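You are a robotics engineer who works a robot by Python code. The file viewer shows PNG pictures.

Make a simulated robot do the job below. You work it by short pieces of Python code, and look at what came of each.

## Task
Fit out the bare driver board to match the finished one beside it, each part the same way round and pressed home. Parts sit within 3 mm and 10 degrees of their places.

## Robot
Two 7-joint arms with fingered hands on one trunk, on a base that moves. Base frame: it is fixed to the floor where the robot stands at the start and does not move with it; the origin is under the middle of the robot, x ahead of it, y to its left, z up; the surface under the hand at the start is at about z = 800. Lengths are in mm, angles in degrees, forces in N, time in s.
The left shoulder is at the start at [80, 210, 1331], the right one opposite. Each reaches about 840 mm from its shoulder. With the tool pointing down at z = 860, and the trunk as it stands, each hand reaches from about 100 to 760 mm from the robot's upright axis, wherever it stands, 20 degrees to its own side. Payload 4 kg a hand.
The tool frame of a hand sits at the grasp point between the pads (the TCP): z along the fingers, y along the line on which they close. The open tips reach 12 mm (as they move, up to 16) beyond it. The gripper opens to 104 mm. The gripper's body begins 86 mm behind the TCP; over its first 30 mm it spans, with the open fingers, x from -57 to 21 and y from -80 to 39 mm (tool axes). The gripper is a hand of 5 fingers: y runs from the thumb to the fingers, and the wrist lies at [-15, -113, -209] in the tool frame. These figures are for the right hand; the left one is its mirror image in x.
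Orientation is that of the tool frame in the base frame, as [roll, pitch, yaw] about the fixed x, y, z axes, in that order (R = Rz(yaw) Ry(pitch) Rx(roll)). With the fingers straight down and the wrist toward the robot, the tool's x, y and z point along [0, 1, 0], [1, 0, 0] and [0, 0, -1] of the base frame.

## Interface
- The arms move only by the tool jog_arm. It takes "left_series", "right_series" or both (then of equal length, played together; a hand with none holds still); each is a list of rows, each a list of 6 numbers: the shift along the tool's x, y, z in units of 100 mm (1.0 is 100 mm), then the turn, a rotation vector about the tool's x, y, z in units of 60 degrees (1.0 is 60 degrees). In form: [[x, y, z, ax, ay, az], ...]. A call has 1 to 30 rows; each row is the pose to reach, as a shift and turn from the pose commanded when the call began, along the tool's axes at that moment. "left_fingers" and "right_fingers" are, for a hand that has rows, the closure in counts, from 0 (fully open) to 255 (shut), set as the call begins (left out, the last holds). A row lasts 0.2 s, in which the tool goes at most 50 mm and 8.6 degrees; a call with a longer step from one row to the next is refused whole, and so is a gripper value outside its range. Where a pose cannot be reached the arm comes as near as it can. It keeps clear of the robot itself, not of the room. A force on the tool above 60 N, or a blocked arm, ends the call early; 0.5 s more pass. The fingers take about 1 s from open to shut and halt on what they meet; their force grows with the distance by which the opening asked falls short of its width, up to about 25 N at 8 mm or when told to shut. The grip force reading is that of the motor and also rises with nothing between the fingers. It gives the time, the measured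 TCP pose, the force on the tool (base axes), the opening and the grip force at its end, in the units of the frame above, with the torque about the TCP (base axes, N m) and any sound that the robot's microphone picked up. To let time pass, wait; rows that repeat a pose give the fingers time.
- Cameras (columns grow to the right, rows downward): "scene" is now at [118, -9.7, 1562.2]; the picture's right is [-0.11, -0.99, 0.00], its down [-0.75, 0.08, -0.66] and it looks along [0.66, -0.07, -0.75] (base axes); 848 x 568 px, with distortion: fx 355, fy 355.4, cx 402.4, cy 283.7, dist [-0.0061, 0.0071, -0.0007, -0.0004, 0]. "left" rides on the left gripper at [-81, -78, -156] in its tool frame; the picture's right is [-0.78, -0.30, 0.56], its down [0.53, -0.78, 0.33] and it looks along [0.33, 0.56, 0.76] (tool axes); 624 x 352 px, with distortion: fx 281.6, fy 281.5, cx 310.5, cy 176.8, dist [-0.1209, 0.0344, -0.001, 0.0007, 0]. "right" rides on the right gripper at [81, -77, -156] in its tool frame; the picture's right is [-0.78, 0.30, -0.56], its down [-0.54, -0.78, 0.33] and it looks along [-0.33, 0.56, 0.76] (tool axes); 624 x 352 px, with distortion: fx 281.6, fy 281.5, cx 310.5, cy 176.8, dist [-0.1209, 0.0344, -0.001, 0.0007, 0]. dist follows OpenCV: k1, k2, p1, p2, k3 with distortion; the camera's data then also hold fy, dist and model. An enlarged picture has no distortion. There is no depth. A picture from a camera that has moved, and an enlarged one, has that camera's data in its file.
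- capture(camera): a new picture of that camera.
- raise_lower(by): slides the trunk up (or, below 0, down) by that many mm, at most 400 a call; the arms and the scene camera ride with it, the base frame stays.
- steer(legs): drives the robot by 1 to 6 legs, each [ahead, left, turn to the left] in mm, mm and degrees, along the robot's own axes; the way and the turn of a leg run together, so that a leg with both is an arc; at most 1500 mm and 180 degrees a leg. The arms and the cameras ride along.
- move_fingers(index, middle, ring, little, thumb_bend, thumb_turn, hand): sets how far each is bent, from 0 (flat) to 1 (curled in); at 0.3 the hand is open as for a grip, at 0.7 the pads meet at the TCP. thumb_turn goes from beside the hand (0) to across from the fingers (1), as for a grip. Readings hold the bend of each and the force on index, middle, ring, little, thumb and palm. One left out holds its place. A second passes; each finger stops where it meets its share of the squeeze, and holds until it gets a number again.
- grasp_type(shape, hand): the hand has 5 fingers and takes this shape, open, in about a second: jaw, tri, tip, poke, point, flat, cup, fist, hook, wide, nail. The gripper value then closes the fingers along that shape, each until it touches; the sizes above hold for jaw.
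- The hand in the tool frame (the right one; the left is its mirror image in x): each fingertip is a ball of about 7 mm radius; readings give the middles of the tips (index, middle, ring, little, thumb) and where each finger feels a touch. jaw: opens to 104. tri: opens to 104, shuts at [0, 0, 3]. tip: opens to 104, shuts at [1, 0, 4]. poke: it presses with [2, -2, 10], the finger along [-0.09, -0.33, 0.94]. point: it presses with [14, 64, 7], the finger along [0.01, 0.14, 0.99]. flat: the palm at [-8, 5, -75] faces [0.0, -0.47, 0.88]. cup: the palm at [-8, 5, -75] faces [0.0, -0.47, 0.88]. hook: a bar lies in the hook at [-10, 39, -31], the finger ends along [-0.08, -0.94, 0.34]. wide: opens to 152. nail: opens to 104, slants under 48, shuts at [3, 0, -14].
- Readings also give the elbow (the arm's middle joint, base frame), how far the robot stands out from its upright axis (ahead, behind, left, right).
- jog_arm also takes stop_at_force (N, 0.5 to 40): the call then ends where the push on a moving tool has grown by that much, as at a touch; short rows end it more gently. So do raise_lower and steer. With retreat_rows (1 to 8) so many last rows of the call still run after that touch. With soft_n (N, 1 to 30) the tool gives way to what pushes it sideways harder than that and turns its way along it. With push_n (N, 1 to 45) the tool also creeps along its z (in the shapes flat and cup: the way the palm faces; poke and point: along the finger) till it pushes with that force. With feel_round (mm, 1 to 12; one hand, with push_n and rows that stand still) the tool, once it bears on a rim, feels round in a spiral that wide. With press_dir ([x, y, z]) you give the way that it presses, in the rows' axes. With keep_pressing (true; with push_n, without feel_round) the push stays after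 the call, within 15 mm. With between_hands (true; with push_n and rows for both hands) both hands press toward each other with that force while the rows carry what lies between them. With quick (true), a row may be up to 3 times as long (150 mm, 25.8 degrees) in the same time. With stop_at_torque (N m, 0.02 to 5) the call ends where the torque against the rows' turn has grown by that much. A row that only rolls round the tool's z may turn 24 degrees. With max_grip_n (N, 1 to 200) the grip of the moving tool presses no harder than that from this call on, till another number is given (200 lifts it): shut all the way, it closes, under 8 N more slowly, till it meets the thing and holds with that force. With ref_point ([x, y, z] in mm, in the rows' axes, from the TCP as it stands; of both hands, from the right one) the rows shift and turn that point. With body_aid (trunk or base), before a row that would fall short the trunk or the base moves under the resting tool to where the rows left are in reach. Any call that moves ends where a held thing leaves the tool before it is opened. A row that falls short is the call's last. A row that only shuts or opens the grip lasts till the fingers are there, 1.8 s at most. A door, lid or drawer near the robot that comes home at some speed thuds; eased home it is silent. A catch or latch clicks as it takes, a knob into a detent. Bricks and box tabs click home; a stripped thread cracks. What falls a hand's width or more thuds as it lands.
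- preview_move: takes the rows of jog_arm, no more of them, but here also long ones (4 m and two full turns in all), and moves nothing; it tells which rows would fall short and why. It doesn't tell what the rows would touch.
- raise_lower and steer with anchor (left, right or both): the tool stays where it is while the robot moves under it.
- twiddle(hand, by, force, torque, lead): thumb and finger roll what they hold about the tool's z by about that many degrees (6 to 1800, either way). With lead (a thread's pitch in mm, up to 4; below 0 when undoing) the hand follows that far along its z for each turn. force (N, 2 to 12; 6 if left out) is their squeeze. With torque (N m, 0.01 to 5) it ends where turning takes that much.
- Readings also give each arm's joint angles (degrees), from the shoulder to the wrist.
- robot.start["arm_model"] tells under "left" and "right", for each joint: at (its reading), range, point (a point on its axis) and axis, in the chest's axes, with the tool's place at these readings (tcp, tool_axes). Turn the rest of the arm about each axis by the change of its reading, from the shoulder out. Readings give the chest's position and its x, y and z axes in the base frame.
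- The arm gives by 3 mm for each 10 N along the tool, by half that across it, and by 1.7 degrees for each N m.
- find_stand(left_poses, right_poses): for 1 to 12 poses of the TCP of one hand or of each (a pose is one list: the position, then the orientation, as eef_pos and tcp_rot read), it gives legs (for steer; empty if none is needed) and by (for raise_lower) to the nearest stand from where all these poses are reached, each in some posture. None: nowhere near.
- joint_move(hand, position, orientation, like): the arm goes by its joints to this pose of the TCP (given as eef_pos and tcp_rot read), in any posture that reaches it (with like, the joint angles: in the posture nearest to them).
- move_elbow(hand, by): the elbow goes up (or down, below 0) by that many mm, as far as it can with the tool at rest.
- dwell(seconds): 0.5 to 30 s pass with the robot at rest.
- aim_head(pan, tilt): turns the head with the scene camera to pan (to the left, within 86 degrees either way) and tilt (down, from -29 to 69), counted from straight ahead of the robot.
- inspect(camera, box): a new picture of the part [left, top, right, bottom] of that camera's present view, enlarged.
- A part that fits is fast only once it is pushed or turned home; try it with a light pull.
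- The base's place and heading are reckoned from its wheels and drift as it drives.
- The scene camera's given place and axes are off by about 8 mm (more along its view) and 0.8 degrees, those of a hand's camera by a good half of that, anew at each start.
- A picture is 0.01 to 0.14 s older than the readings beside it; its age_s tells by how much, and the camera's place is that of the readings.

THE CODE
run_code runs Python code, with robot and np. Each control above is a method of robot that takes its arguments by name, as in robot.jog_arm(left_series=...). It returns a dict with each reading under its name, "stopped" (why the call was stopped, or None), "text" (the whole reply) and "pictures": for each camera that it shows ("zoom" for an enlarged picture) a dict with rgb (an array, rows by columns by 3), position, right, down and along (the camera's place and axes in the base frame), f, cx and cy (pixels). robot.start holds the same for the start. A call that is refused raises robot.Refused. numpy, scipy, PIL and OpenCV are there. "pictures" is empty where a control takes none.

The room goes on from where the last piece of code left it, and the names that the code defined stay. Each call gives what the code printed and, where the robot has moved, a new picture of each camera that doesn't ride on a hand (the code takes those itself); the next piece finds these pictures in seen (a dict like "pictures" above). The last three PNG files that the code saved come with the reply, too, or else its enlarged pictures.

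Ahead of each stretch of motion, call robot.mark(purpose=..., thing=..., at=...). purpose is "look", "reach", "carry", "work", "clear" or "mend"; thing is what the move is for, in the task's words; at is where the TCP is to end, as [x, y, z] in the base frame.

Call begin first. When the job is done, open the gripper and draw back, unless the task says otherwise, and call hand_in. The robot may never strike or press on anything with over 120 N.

Request:
begin()

```text
The code runs in /workdir/runs/start0.
time: 0.0
left_eef_pos: [432.5, 211.2, 1064.5]
left_tcp_rot: [-179.9, 0.0, 90.1]
left_force: [0.4, 0.4, 0.5]
left_wrist_torque: [-0.01, -0.01, -0.01]
left_gripper_width: 103.8
left_gripper_force: 0.0
left_shape: jaw
left_bend: [0.3, 0.3, 0.3, 0.3, 0.3, 0.97]
left_finger forces: [0.1, 0.1, 0.0, 0.0, 0.0, 0.0]
left_fingertips: [[-4.7, 58.0, 3.3], [10.3, 59.3, 4.7], [28.0, 60.2, -0.2], [43.5, 56.7, -19.2], [-0.1, -58.6, 1.6]]
left_joint angles: [3.8, 14.5, 0.2, 124.4, 2.4, -101.8, -2.7]
left_elbow: [132.7, 213.6, 1035.2]
right_eef_pos: [455.9, -223.1, 1124.1]
right_tcp_rot: [-180.0, -0.1, 89.9]
right_force: [-0.6, -0.4, 0.4]
right_wrist_torque: [0.01, -0.01, 0.04]
right_gripper_width: 103.6
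right_gripper_force: 0.0
right_shape: jaw
right_bend: [0.3, 0.3, 0.3, 0.3, 0.3, 0.97]
right_finger forces: [0.1, 0.1, 0.1, 0.1, 0.1, 0.0]
right_fingertips: [[6.0, 58.8, 2.7], [-10.6, 59.1, 3.6], [-28.3, 59.5, -0.1], [-43.0, 57.2, -19.9], [0.3, -59.0, 2.1]]
right_joint angles: [7.7, 30.0, -1.5, 120.9, 4.8, -113.9, -2.5]
right_elbow: [213.3, -228.0, 1060.6]
trunk travel left (down, up): [-706.0, 134.0]
robot x, y, heading: [-1.2, -2.7, -0.3]
stands out: [532.0, 270.0, 279.0, 286.0]
chest position: [2.3, -0.4, 1331.1]
chest axes: [[1.0, 0.0, -0.0021], [0.0, 1.0, 0.0001], [0.0021, -0.0001, 1.0]]
head pan, tilt: [-6.5, 48.5]
at 0 s; pictures: scene
```

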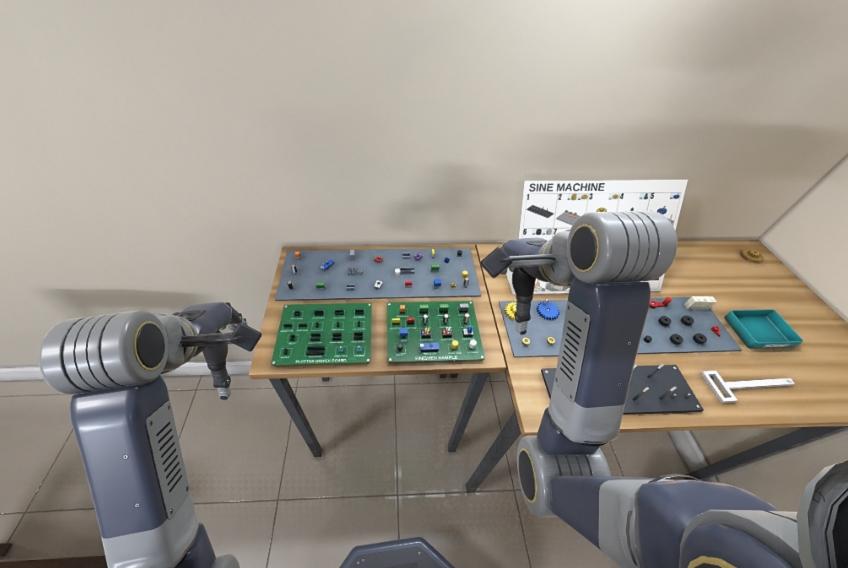

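```python
from PIL import Image
import os
def save(p,name):
    Image.fromarray(p['rgb']).save(name)
r=robot.inspect(camera='scene',box=[265,295,385,375]); z1=r['pictures']['zoom']; save(z1,'a.png'); print({k:v for k,v in z1.items() if k!='rgb'}, z1['rgb'].shape)
r=robot.inspect(camera='scene',box=[378,292,498,372]); z2=r['pictures']['zoom']; save(z2,'b.png')
r=robot.inspect(camera='scene',box=[268,235,490,310]); z3=r['pictures']['zoom']; save(z3,'c.png')
print(r['text'])
print(robot.start.keys())
print(robot.start['arm_model'])
```

```text
{'position': array([ 118. ,   -9.7, 1562.2]), 'right': array([-1.125e-01, -9.936e-01,  2.000e-04]), 'down': array([-0.7461,  0.0844, -0.6605]), 'along': array([ 0.6563, -0.0745, -0.7508]), 'f': 2506.7, 'cx': 970.8, 'cy': -76.8, 'age_s': 0.068} (572, 848, 3)
3.82 times; it has an f, cx and cy of its own
dict_keys(['stopped', 'text', 'time', 'left_eef_pos', 'left_tcp_rot', 'left_force', 'left_wrist_torque', 'left_gripper_width', 'left_gripper_force', 'left_shape', 'left_bend', 'left_finger forces', 'left_fingertips', 'left_joint angles', 'left_elbow', 'right_eef_pos', 'right_tcp_rot', 'right_force', 'right_wrist_torque', 'right_gripper_width', 'right_gripper_force', 'right_shape', 'right_bend', 'right_finger forces', 'right_fingertips', 'right_joint angles', 'right_elbow', 'trunk travel left (down, up)', 'robot x, y, heading', 'stands out', 'chest position', 'chest axes', 'head pan, tilt', 'pictures', 'arm_model'])
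{'left': {'at': [3.82, 14.47, 0.19, 124.37, 2.43, -101.83, -2.73], 'range': [[-107.0, 107.0], [-66.0, 124.0], [-147.0, 147.0], [2.0, 147.0], [-164.0, 164.0], [-115.0, 115.0], [-172.0, 172.0]], 'point': [[77.1, 210.1, 70.2], [77.2, 210.1, 0.2], [99.8, 211.6, -86.8], [133.3, 213.7, -295.1], [181.1, 217.1, -209.6], [314.7, 226.7, -55.7], [357.1, 226.6, -111.5]], 'axis': [[-0.0021, 0.0001, 1.0], [0.0666, -0.9978, 0.0002], [-0.2514, -0.0166, 0.9677], [0.0699, -0.9976, 0.001], [-0.6549, -0.0467, -0.7543], [0.038, -0.9989, 0.0288], [-0.6044, 0.0, 0.7967]], 'slides': [False, False, False, False, False, False, False], 'tcp': [428.9, 211.6, -264.6], 'tool_axes': [[0.0, 1.0, -0.0001], [1.0, 0.0, 0.0032], [0.0032, -0.0001, -1.0]]}, 'right': {'at': [7.67, 30.04, -1.55, 120.86, 4.85, -113.85, -2.51], 'range': [[-107.0, 107.0], [-66.0, 124.0], [-147.0, 147.0], [2.0, 147.0], [-164.0, 164.0], [-115.0, 115.0], [-172.0, 172.0]], 'point': [[77.1, -209.9, 70.3], [77.2, -209.9, 0.3], [122.0, -215.9, -77.5], [209.4, -228.2, -269.2], [238.4, -230.2, -175.5], [336.9, -238.7, 2.9], [379.2, -238.7, -52.8]], 'axis': [[0.0021, -0.0001, -1.0], [-0.1335, -0.9911, -0.0002], [0.4979, -0.0669, -0.8646], [-0.1103, -0.9938, 0.0133], [0.4829, -0.0419, 0.8747], [-0.0365, -0.999, -0.0277], [0.6049, 0.0, -0.7963]], 'slides': [False, False, False, False, False, False, False], 'tcp': [451.2, -223.6, -205.9], 'tool_axes': [[0.0016, 1.0, 0.0012], [1.0, -0.0016, 0.0038], [0.0038, 0.0012, -1.0]]}}
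at 0 s; pictures: a.png, b.png, c.png
```

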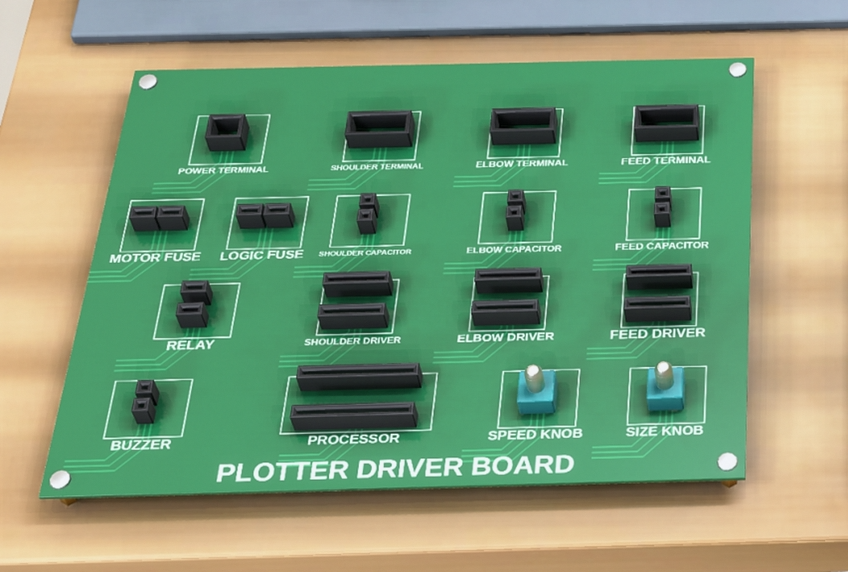

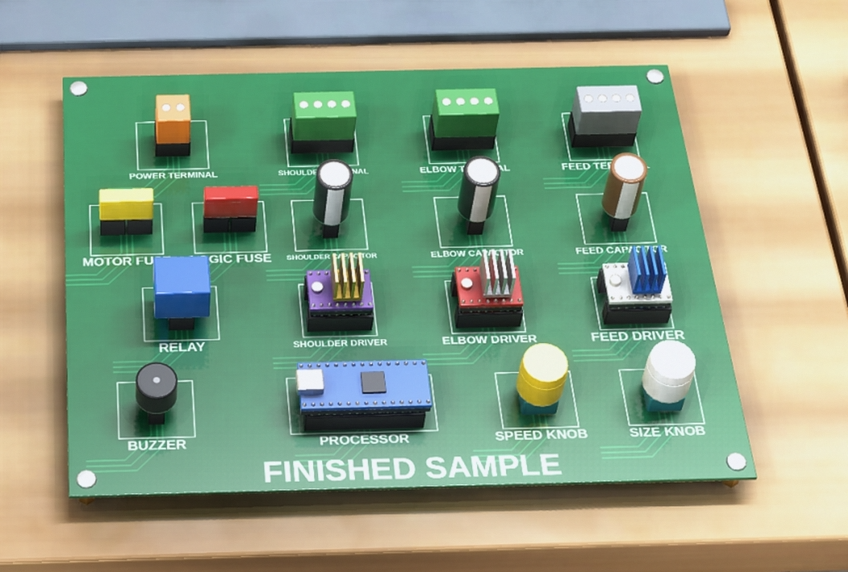

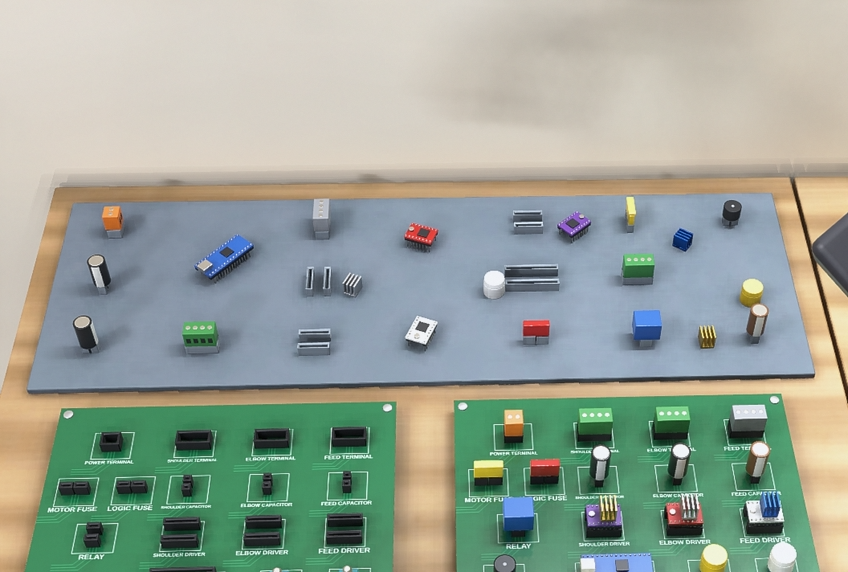

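```python
import cv2
Z={}
def zoom(name,box,cam='scene',up=1):
    r=robot.inspect(camera=cam,box=list(box)); p=r['pictures']['zoom']; Z[name]=p
    im=p['rgb']
    if up!=1: im=cv2.resize(im,None,fx=up,fy=up,interpolation=cv2.INTER_CUBIC)
    Image.fromarray(im).save(name+'.png'); print(name,p['rgb'].shape,p['f'],p['cx'],p['cy'])
    return p
zoom('m1',[272,243,352,301],up=1.5);zoom('m2',[340,243,420,301],up=1.5);zoom('m3',[405,243,485,301],up=1.5)
```

```text
m1 (572, 848, 3) 3500.9 1315.3 400.8
m2 (572, 848, 3) 3500.9 644.7 400.8
m3 (572, 848, 3) 3500.9 3.4 400.8
at 0 s; pictures: m1.png, m2.png, m3.png
```

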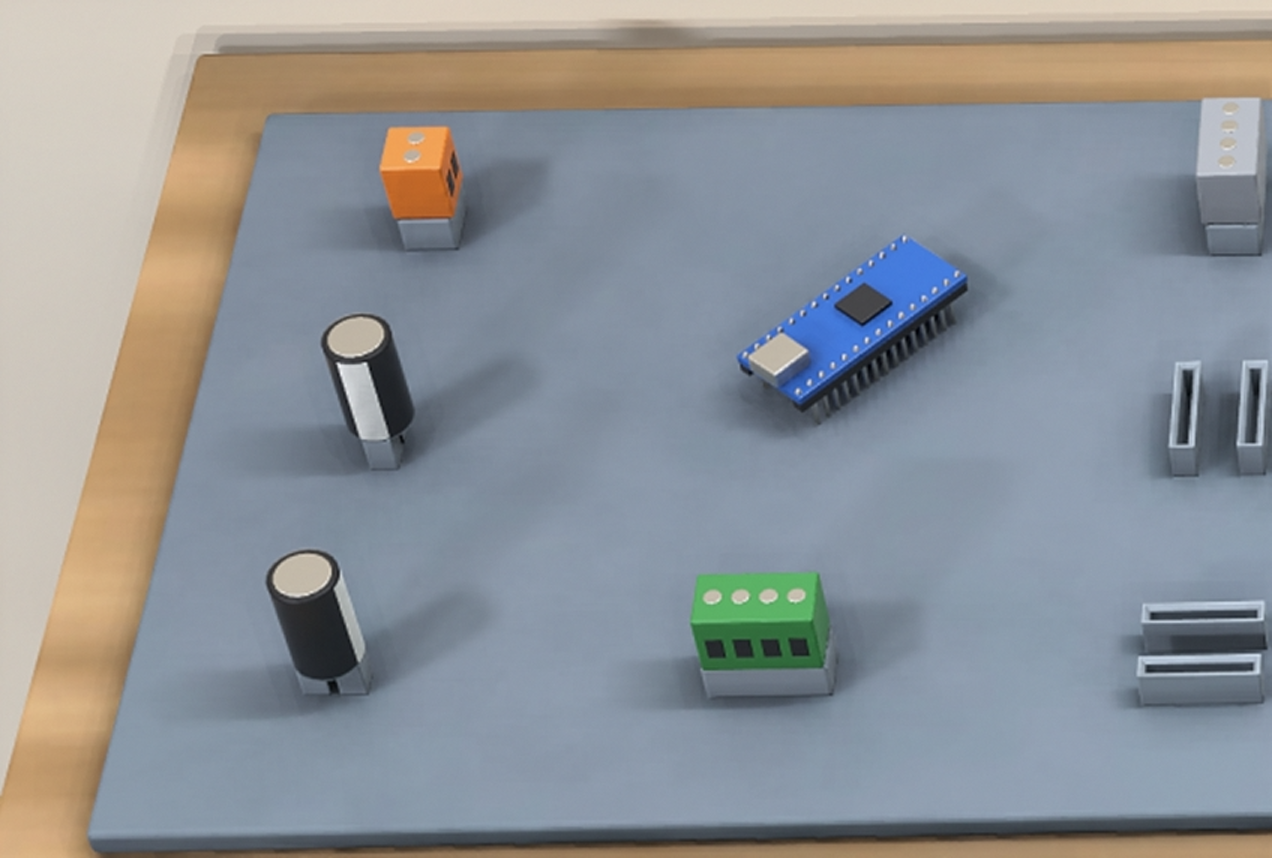

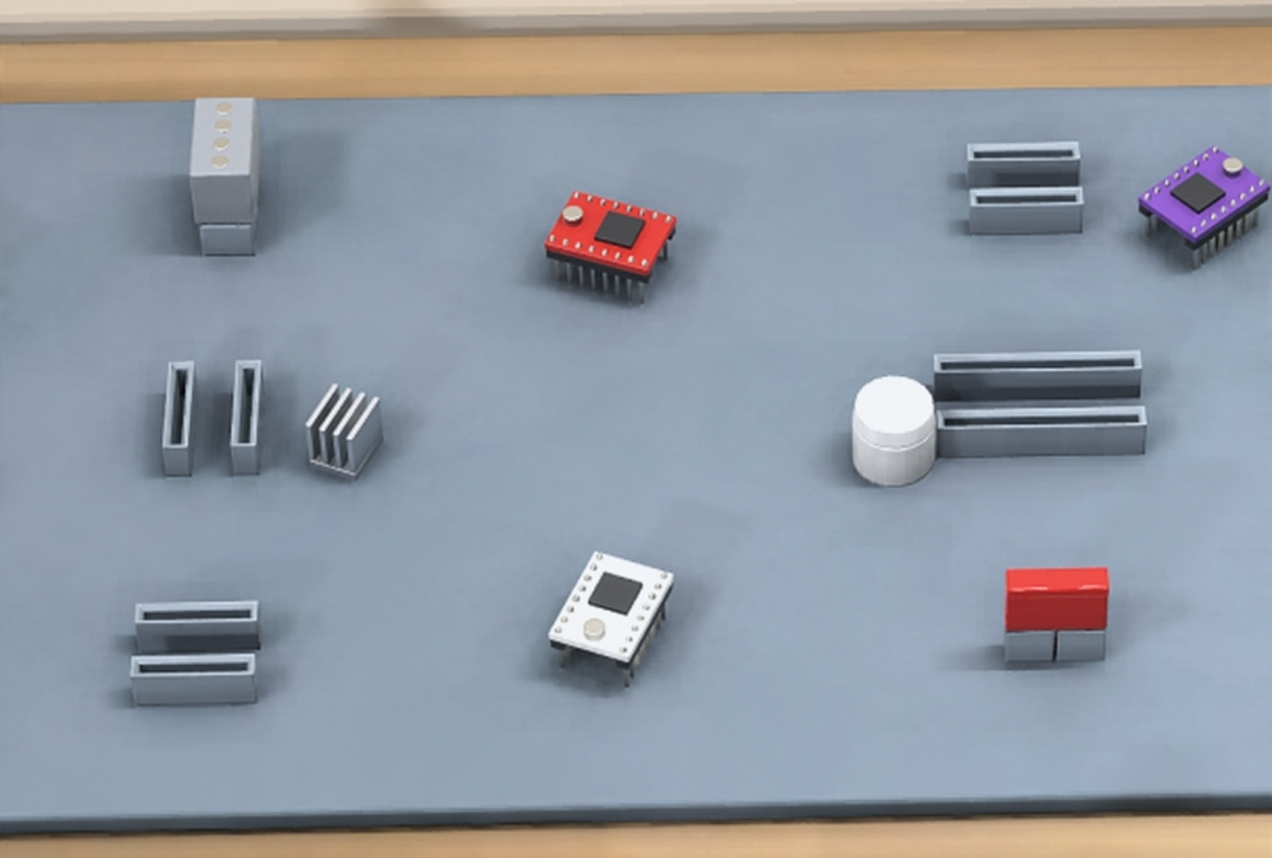

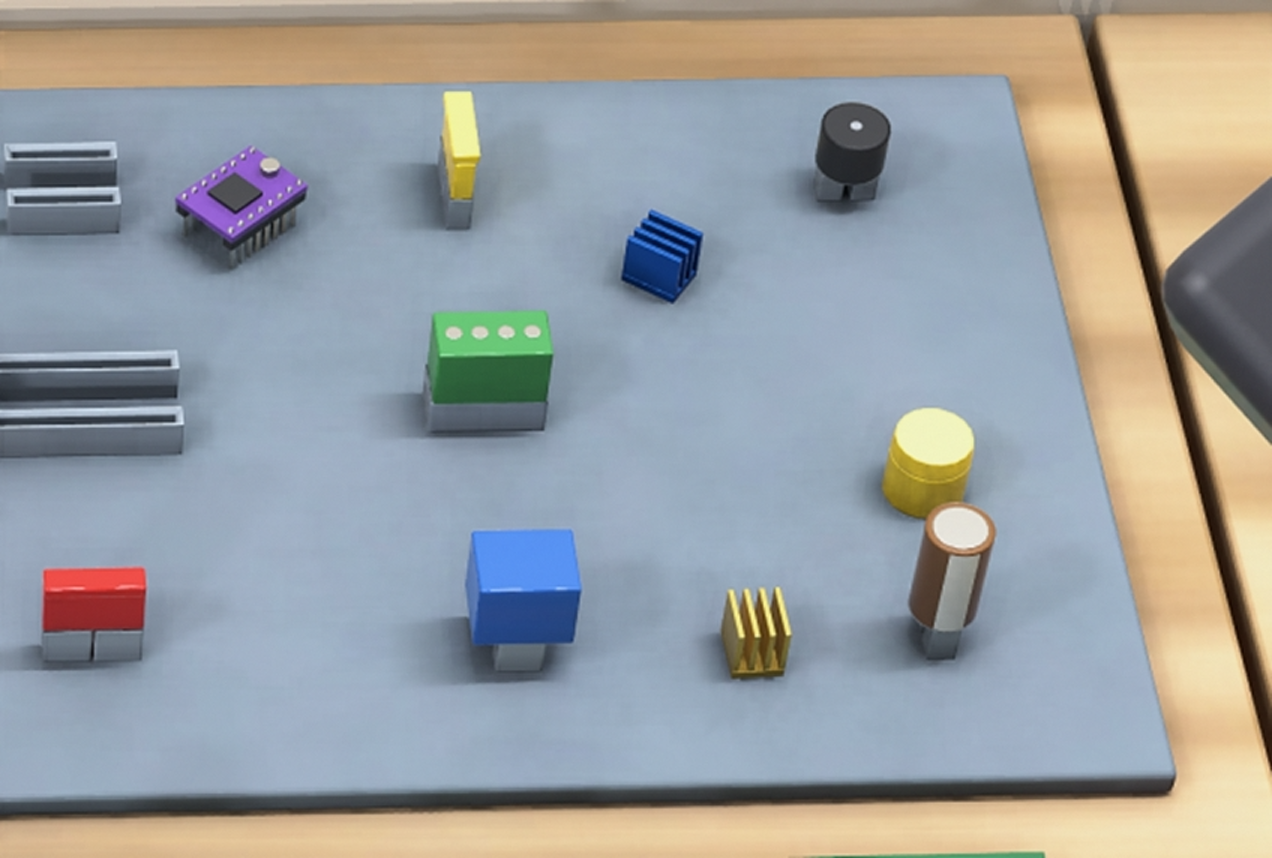

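```python
zoom('s1',[385,299,440,337],up=1.5);zoom('s2',[430,299,485,337],up=1.5);zoom('s3',[385,322,485,366],up=1.7)
```

```text
s1 (572, 848, 3) 5348.8 271.7 -230.6
s2 (572, 848, 3) 5336.9 -405.1 -230.1
s3 (572, 848, 3) 3008.4 147.4 -225.3
at 0 s; pictures: s1.png, s2.png, s3.png
```

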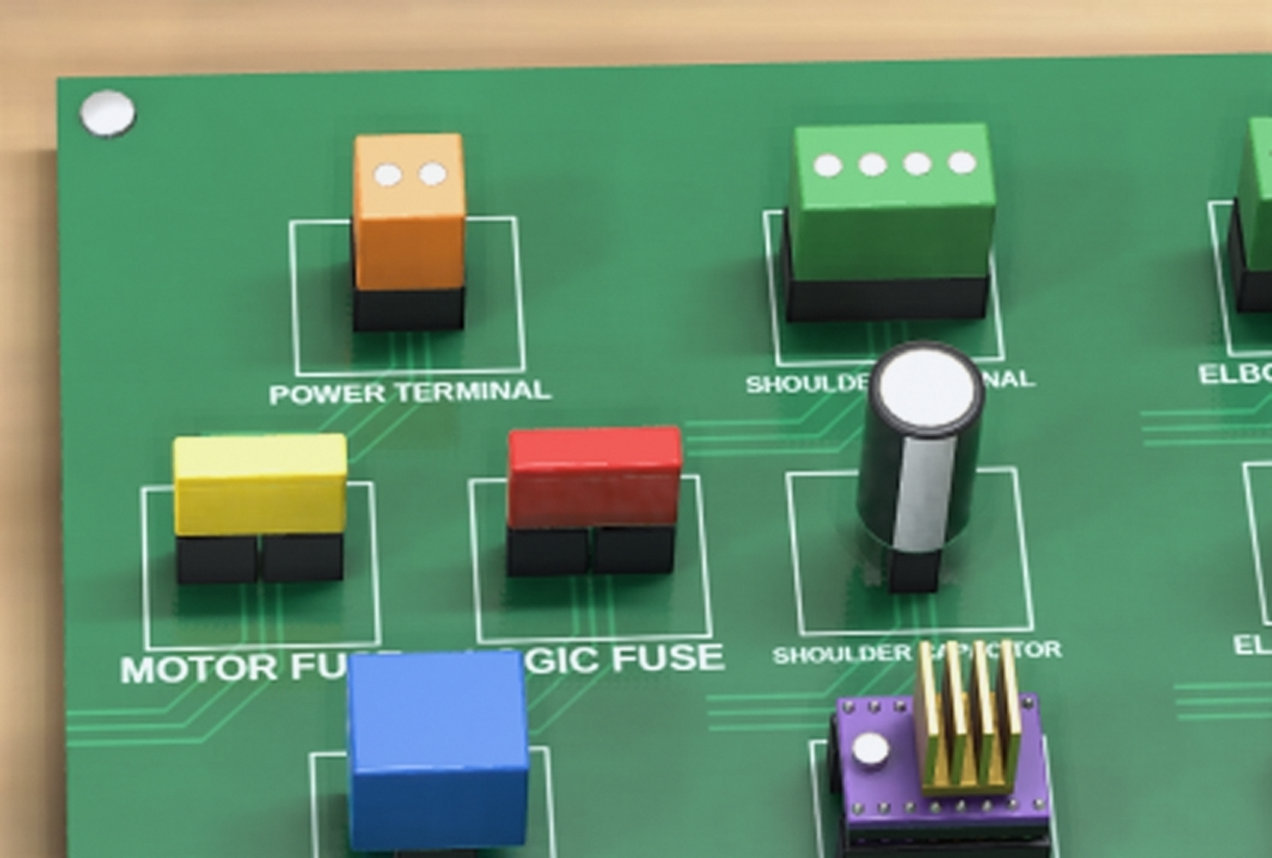

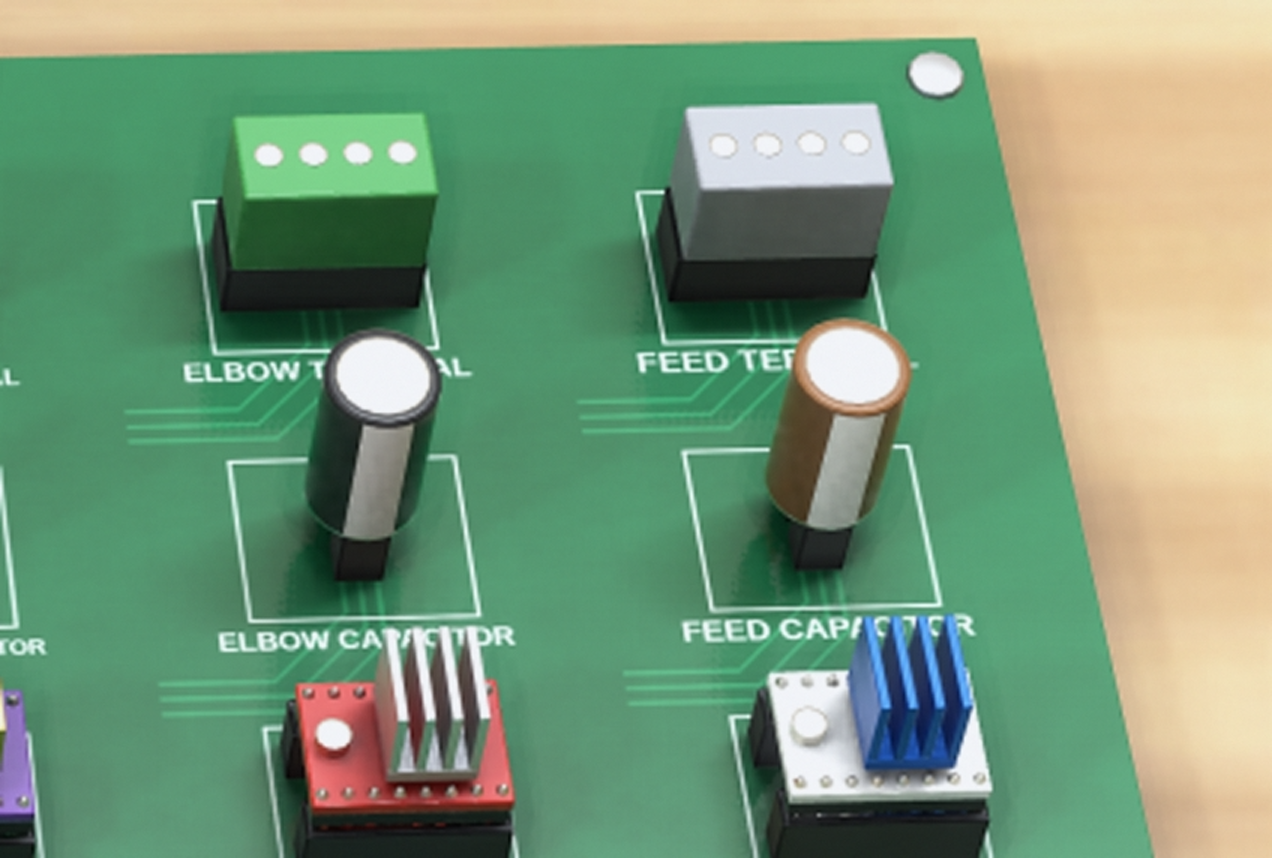

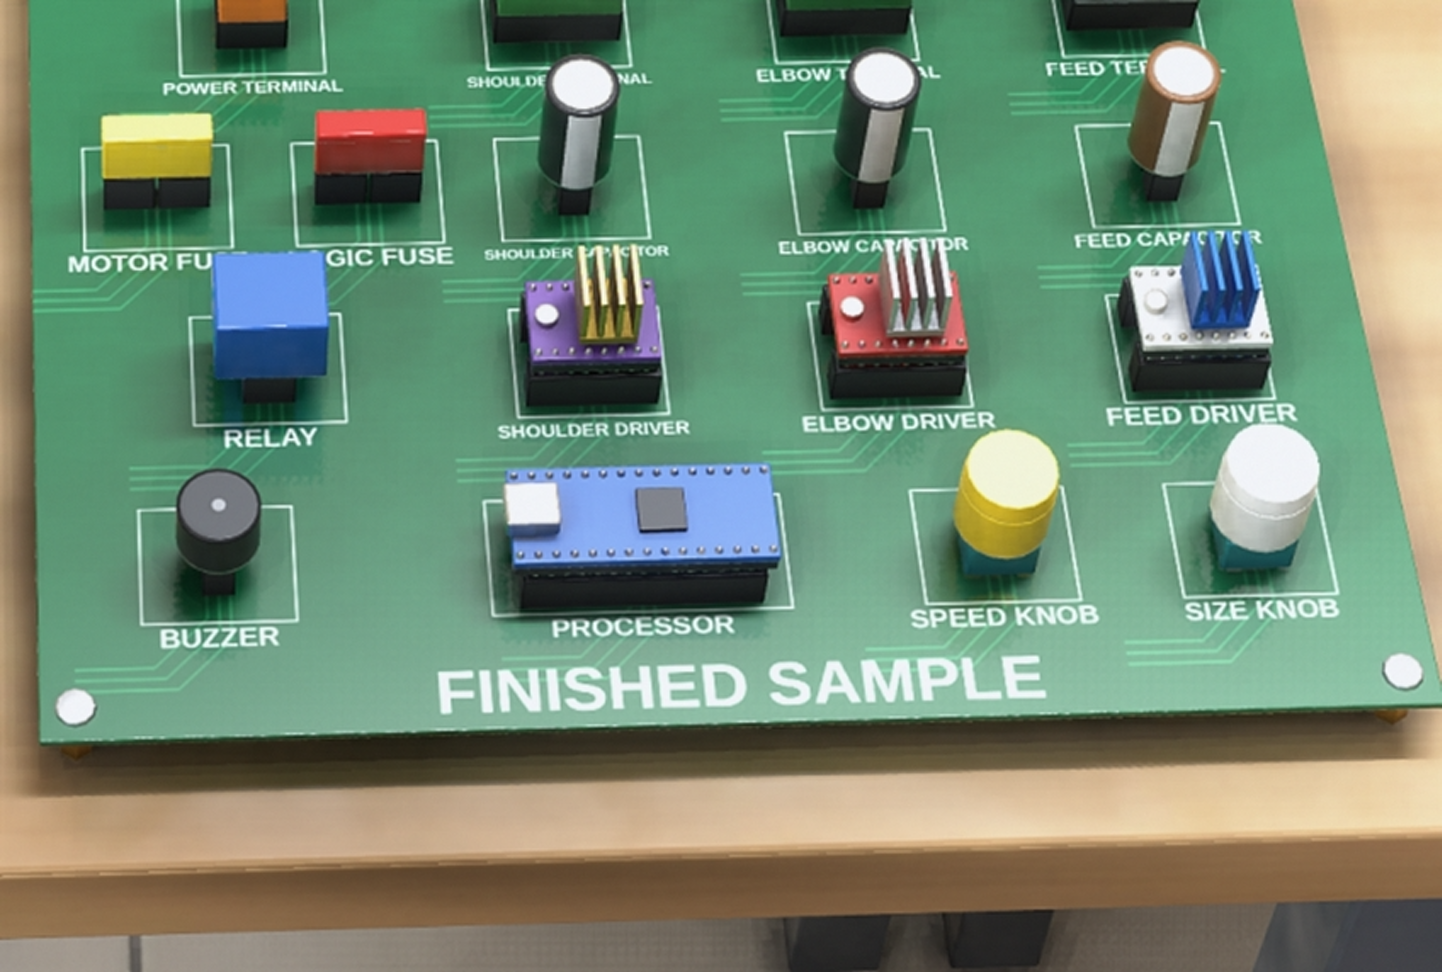

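```python
def ray(p,u,v):
    d=np.array(p['along'])+np.array(p['right'])*(u-p['cx'])/p['f']+np.array(p['down'])*(v-p['cy'])/p.get('fy',p['f'])
    return np.array(p['position'],float),d/np.linalg.norm(d)
def hit(p,u,v,z):
    o,d=ray(p,u,v); return o+d*(z-o[2])/d[2]
np.set_printoptions(precision=1,suppress=True)
for n,(u,v) in dict(tl=(135,71),tr=(754,58),br=(745,479),bl=(39,497)).items(): print('bare',n,hit(z1,u,v,808))
for n,(u,v) in dict(tl=(63,78),tr=(667,66),br=(757,478),bl=(69,496)).items(): print('sample',n,hit(z2,u,v,808))
for n,(u,v) in dict(tl=(73,203),tr=(775,194),br=(815,373),bl=(27,389)).items(): print('mat',n,hit(z3,u,v,804))
for c in ['left','right']:
    p=robot.capture(camera=c)['pictures'][c]; print({k:v for k,v in p.items() if k!='rgb'}); Image.fromarray(cv2.resize(p['rgb'],None,fx=2,fy=2,interpolation=cv2.INTER_CUBIC)).save(c+'.png')
```

```text
bare tl [738.5 240.3 808. ]
bare tr [718.3   5.6 808. ]
bare br [539.1  18.6 808. ]
bare bl [558.9 253.  808. ]
sample tl [714.5 -35.3 808. ]
sample tr [ 694.3 -266.7  808. ]
sample br [ 516.8 -253.8  808. ]
sample bl [536.1 -22.3 808. ]
mat tl [955.6 254.6 804. ]
mat tr [ 902.1 -313.7  804. ]
mat br [ 713.6 -297.2  804. ]
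mat bl [762.5 267.9 804. ]
{'position': array([ 355. ,  131.3, 1219.9]), 'right': array([-0.3, -0.8, -0.6]), 'down': array([-0.8,  0.5, -0.3]), 'along': array([ 0.6,  0.3, -0.8]), 'f': 281.6, 'cx': 310.5, 'cy': 176.8, 'fy': 281.5, 'dist': array([-0.1,  0. , -0. ,  0. ,  0. ]), 'model': 'radial', 'age_s': 0.09}
{'position': array([ 377.4, -142.2, 1278.9]), 'right': array([ 0.3, -0.8,  0.6]), 'down': array([-0.8, -0.5, -0.3]), 'along': array([ 0.6, -0.3, -0.8]), 'f': 281.6, 'cx': 310.5, 'cy': 176.8, 'fy': 281.5, 'dist': array([-0.1,  0. , -0. ,  0. ,  0. ]), 'model': 'radial', 'age_s': 0.087}
at 0 s; pictures: left.png, right.png
```

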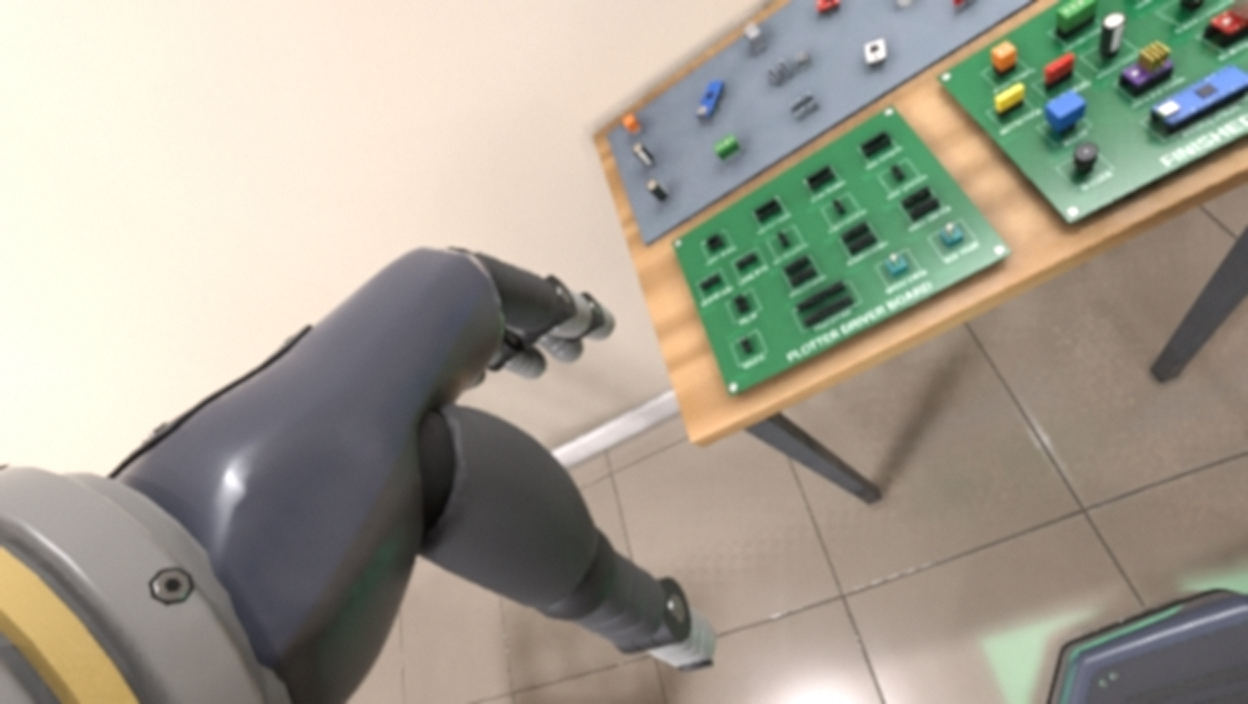

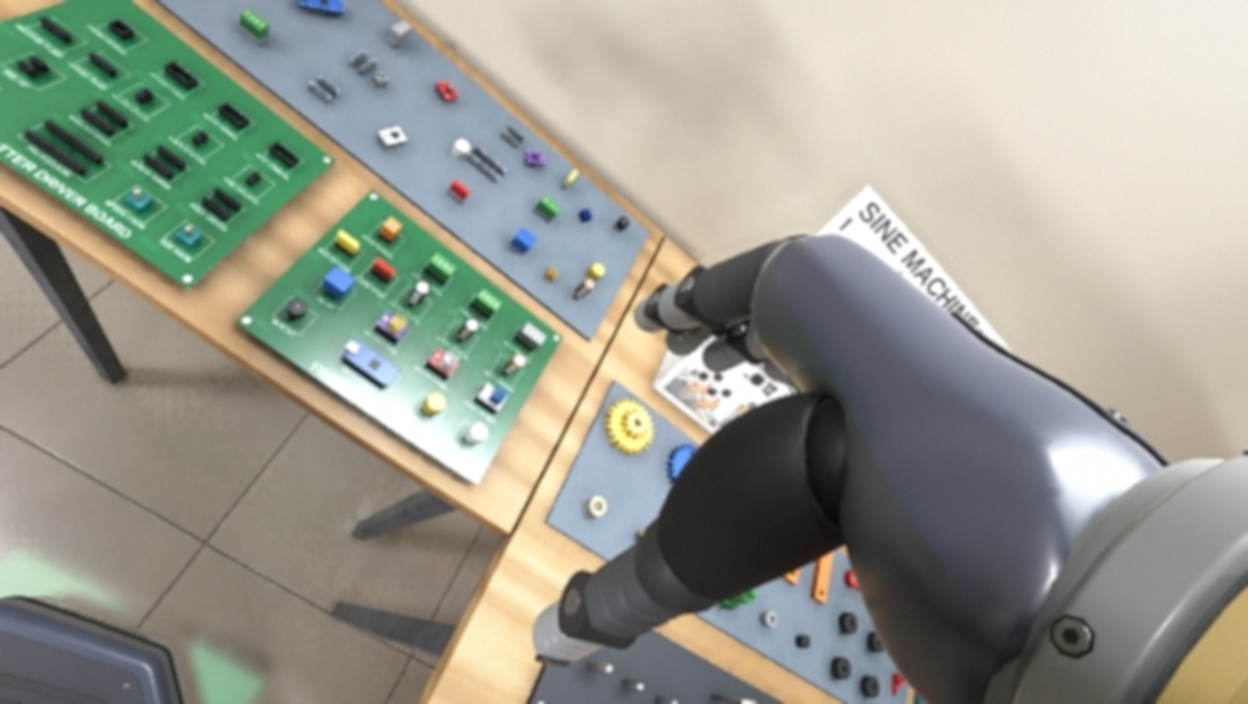

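```python
zoom('r1',[150,0,250,75],cam='right',up=1.5);zoom('r2',[235,60,335,160],cam='right',up=1.5);zoom('l1',[300,0,420,105],cam='left',up=1.5)
```

```text
r1 (350, 624, 3) 1128.7 784.7 766.8
r2 (350, 624, 3) 953.4 401.3 406.9
l1 (350, 624, 3) 853.9 152.3 569.6
at 0 s; pictures: r1.png, r2.png, l1.png
```

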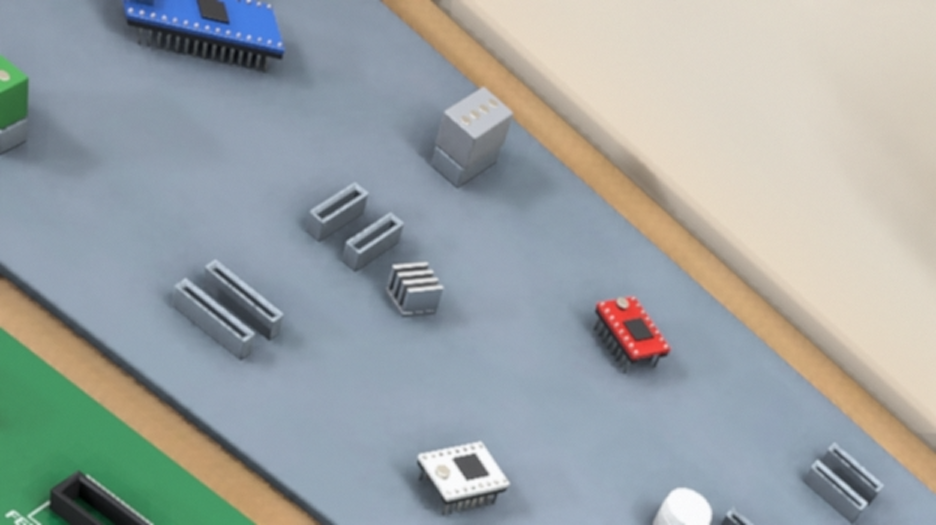

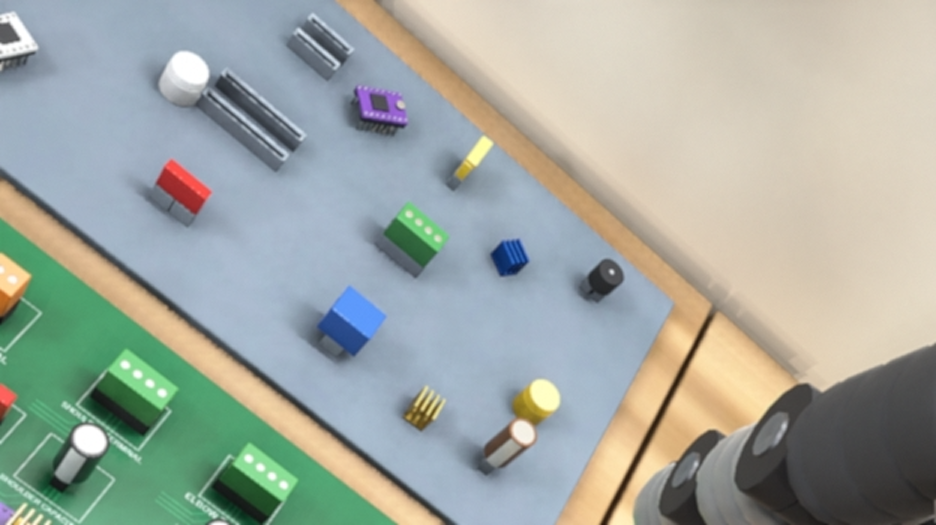

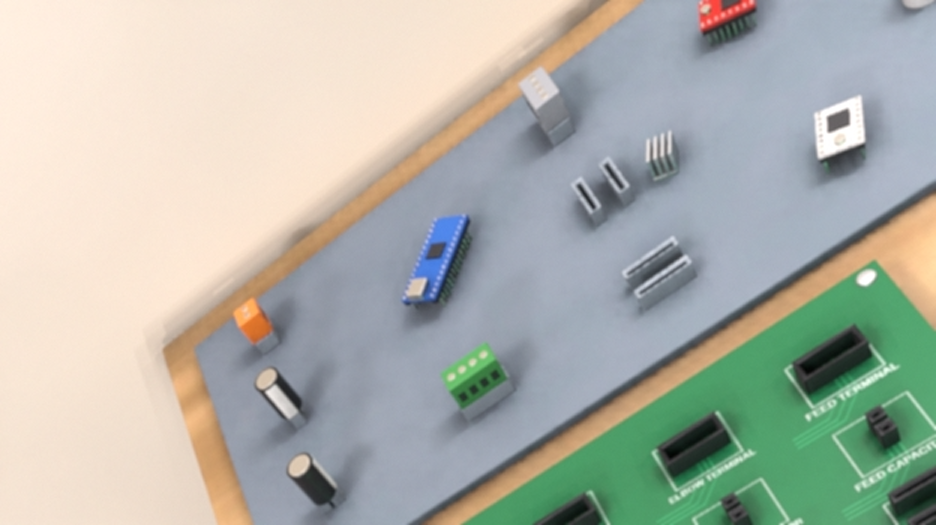

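```python
zoom('b1',[275,303,330,340],up=1.5);zoom('b2',[322,302,377,339],up=1.5);zoom('b3',[270,328,375,368],up=1.8)
```

```text
b1 (572, 848, 3) 5396.9 1943.2 -288.5
b2 (572, 848, 3) 5396.9 1228.9 -273.1
b3 (572, 848, 3) 2863.3 1068.7 -233.0
at 0 s; pictures: b1.png, b2.png, b3.png
```

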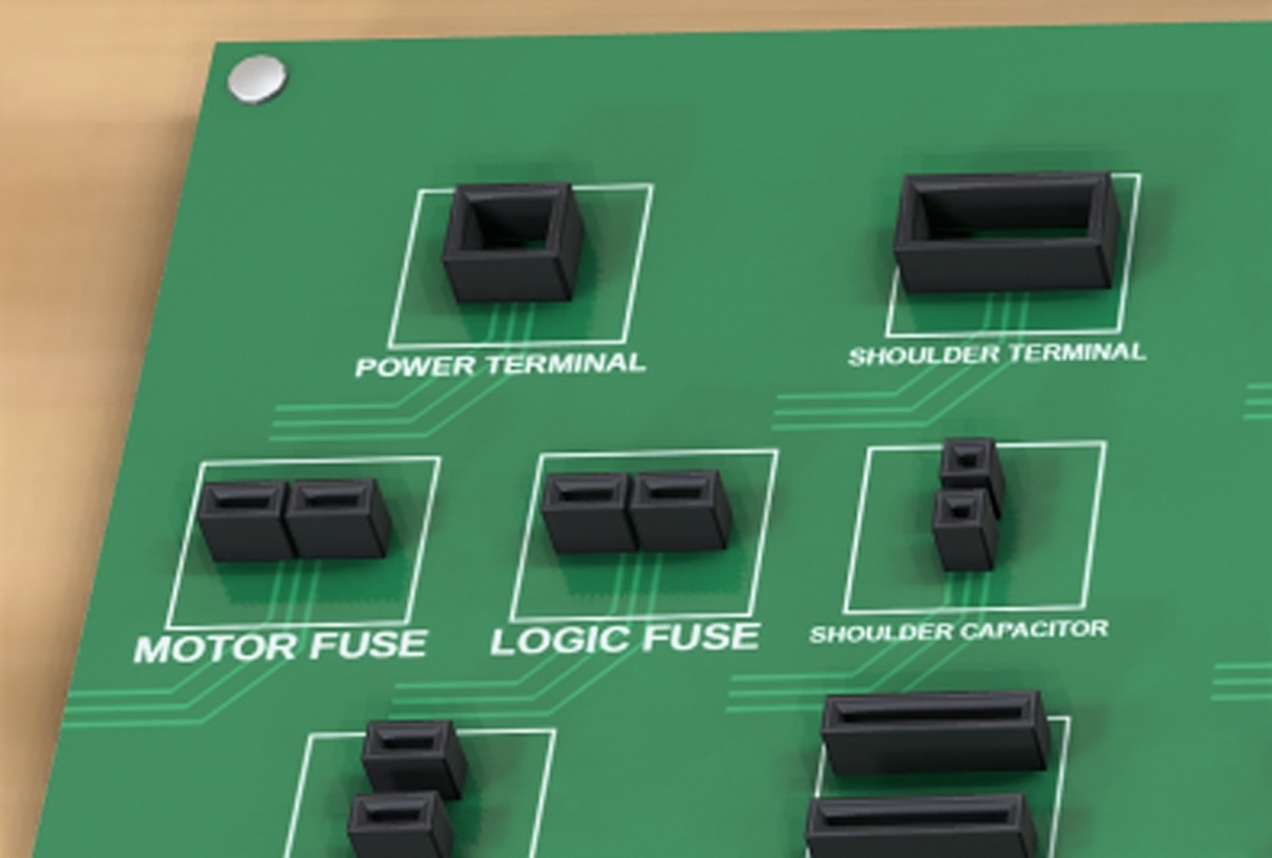

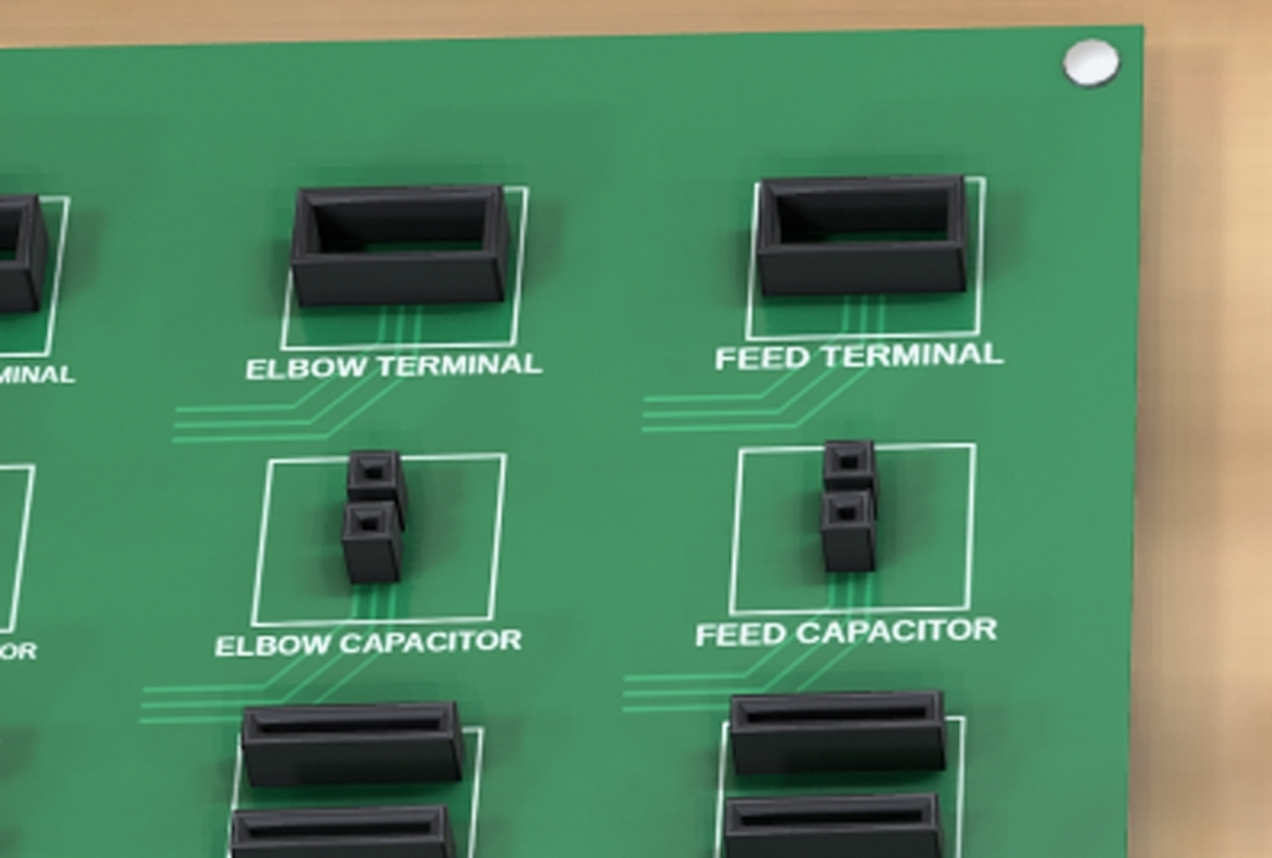

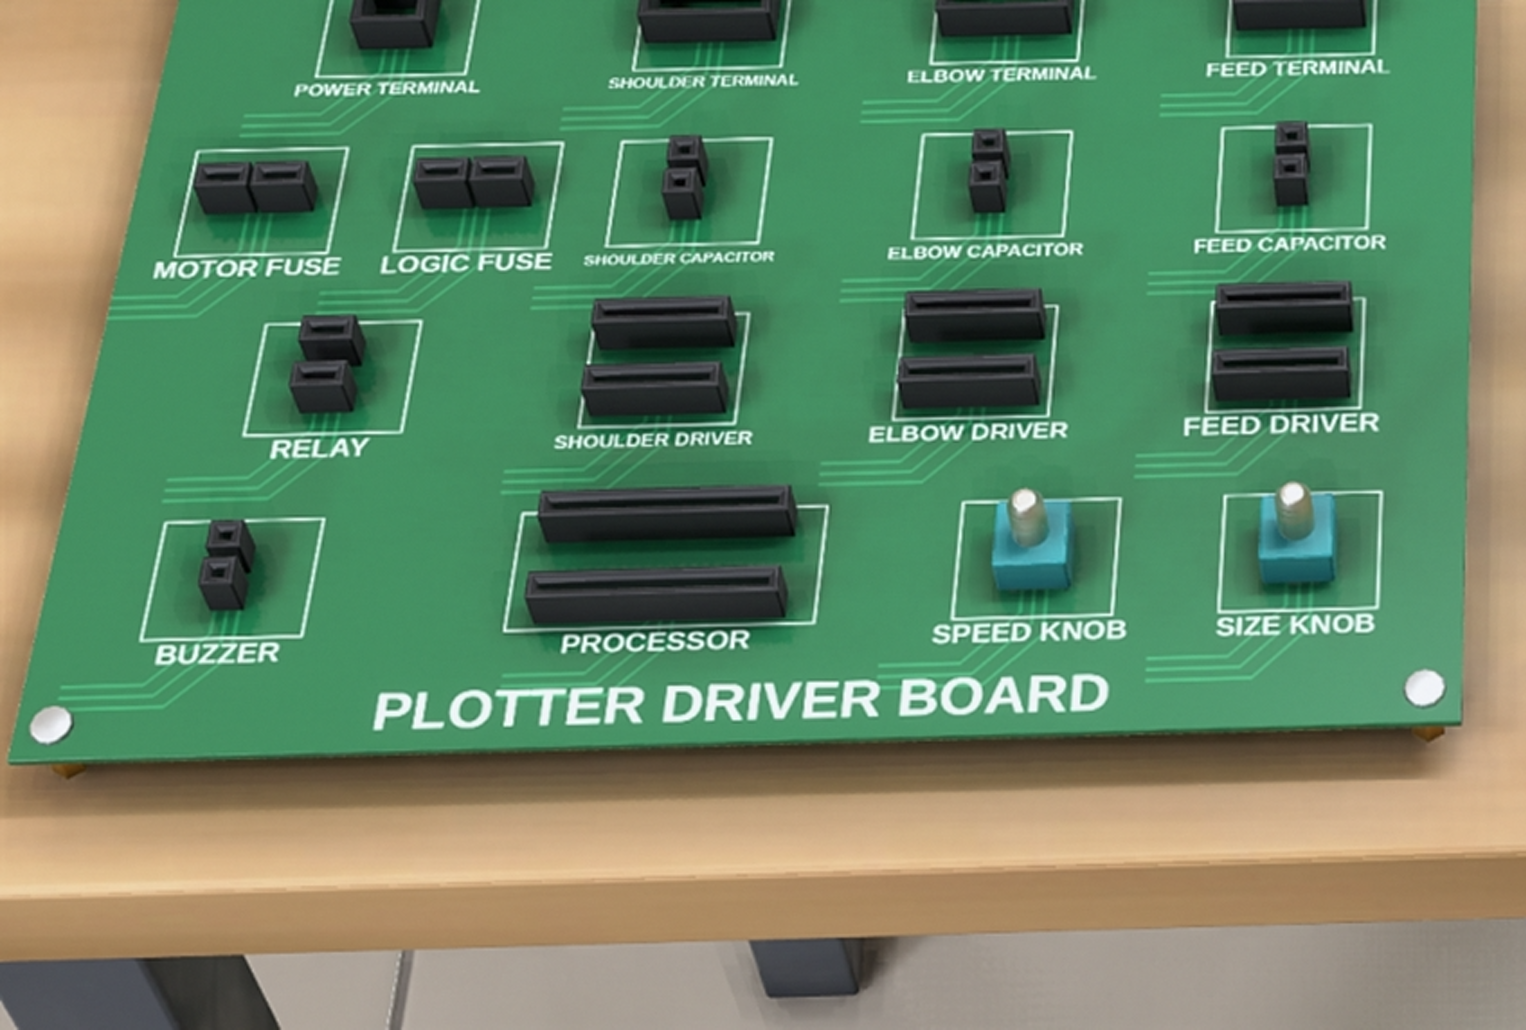

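```python
from scipy.spatial.transform import Rotation as Rot
from scipy.optimize import least_squares
import time
np.set_printoptions(precision=2,suppress=True,linewidth=160)
rough={}
for n,(im,u,v,z) in dict(orange=('m1',415,148,825),capA=('m1',356,337,832),capB=('m1',302,574,832),proc=('m1',855,317,815),greenA=('m1',755,597,825),grey=('m2',222,135,825),red=('m2',611,232,815),hsS=('m2',343,412,815),white=('m2',611,604,815),knobW=('m2',894,405,820),fuseR=('m2',1057,578,822),purple=('m3',243,192,815),fuseY=('m3',461,124,822),hsB=('m3',665,236,815),buzz=('m3',855,126,820),greenB=('m3',493,333,825),knobY=('m3',933,438,820),relay=('m3',525,560,825),hsG=('m3',758,612,815),capC=('m3',960,527,832)).items():
    rough[n]=hit(Z[im],u/1.5,v/1.5,z); print(n,rough[n])
sock={}
for n,(u,v) in dict(orange=(228,124),greenA=(380,120),greenB=(523,117),grey=(667,114),fuseY=(159,211),fuseR=(265,208),capA=(367,206),capB=(515,203),capC=(663,200),relay=(194,296),purple=(355,293),red=(507,289),white=(658,286),buzz=(145,393),proc=(357,389),knobY=(533,370),knobW=(664,366)).items():
    sock[n]=hit(z1,u,v,816); print('sock',n,sock[n])
sc=robot.start['pictures']['scene']
for n,(u,v,z) in dict(legL=(318,456,0),legM=(452,451,0),legR=(470,491,0),cornerR=(521,435,800),tFL=(250,375,800),tFR=(505,368,800),base1=(352,547,300),base2=(420,538,300)).items(): print(n,hit(sc,u,v,z))
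zoom('base',[240,380,560,568],up=1.2)
```

```text
orange [919.17 216.6  825.  ]
capA [859.24 221.47 832.  ]
capB [797.91 225.96 832.  ]
proc [870.98 128.7  815.  ]
greenA [789.05 143.45 825.  ]
grey [904.52  53.11 825.  ]
red [877.94 -23.56 815.  ]
hsS [833.88  31.96 815.  ]
white [778.03 -16.75 815.  ]
knobW [818.92 -74.94 820.  ]
fuseR [ 768.92 -100.65  822.  ]
purple [ 875.9  -144.42  815.  ]
fuseY [ 883.46 -190.18  822.  ]
hsB [ 853.76 -227.26  815.  ]
buzz [ 875.89 -270.65  820.  ]
greenB [ 821.17 -185.63  825.  ]
knobY [ 788.41 -266.53  820.  ]
relay [ 761.68 -181.28  825.  ]
hsG [ 752.45 -225.06  815.  ]
capC [ 754.59 -262.18  832.  ]
sock orange [702.76 200.75 816.  ]
sock greenA [698.3 144.9 816. ]
sock greenB [693.74  92.22 816.  ]
sock grey [689.13  39.06 816.  ]
sock fuseY [665.96 222.25 816.  ]
sock fuseR [663.   184.42 816.  ]
sock capA [659.75 147.93 816.  ]
sock capB [655.08  94.9  816.  ]
sock capC [650.39  41.77 816.  ]
sock relay [627.89 206.45 816.  ]
sock purple [622.81 150.43 816.  ]
sock red [618.48  97.45 816.  ]
sock white [613.77  44.7  816.  ]
sock buzz [590.24 219.49 816.  ]
sock proc [583.7  147.88 816.  ]
sock knobY [584.47  88.31 816.  ]
sock knobW [581.01  43.65 816.  ]
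legL [586.68 285.86   0.  ]
legM [ 543.78 -265.13    0.  ]
legR [ 392.6  -304.63    0.  ]
cornerR [ 340.39 -283.37  800.  ]
tFL [542.69 299.74 800.  ]
tFR [ 493.31 -296.67  800.  ]
base1 [239.64 121.69 300.  ]
base2 [238.57 -75.08 300.  ]
base (572, 848, 3) 938.8 429.9 -218.0
at 0 s; pictures: base.png
```

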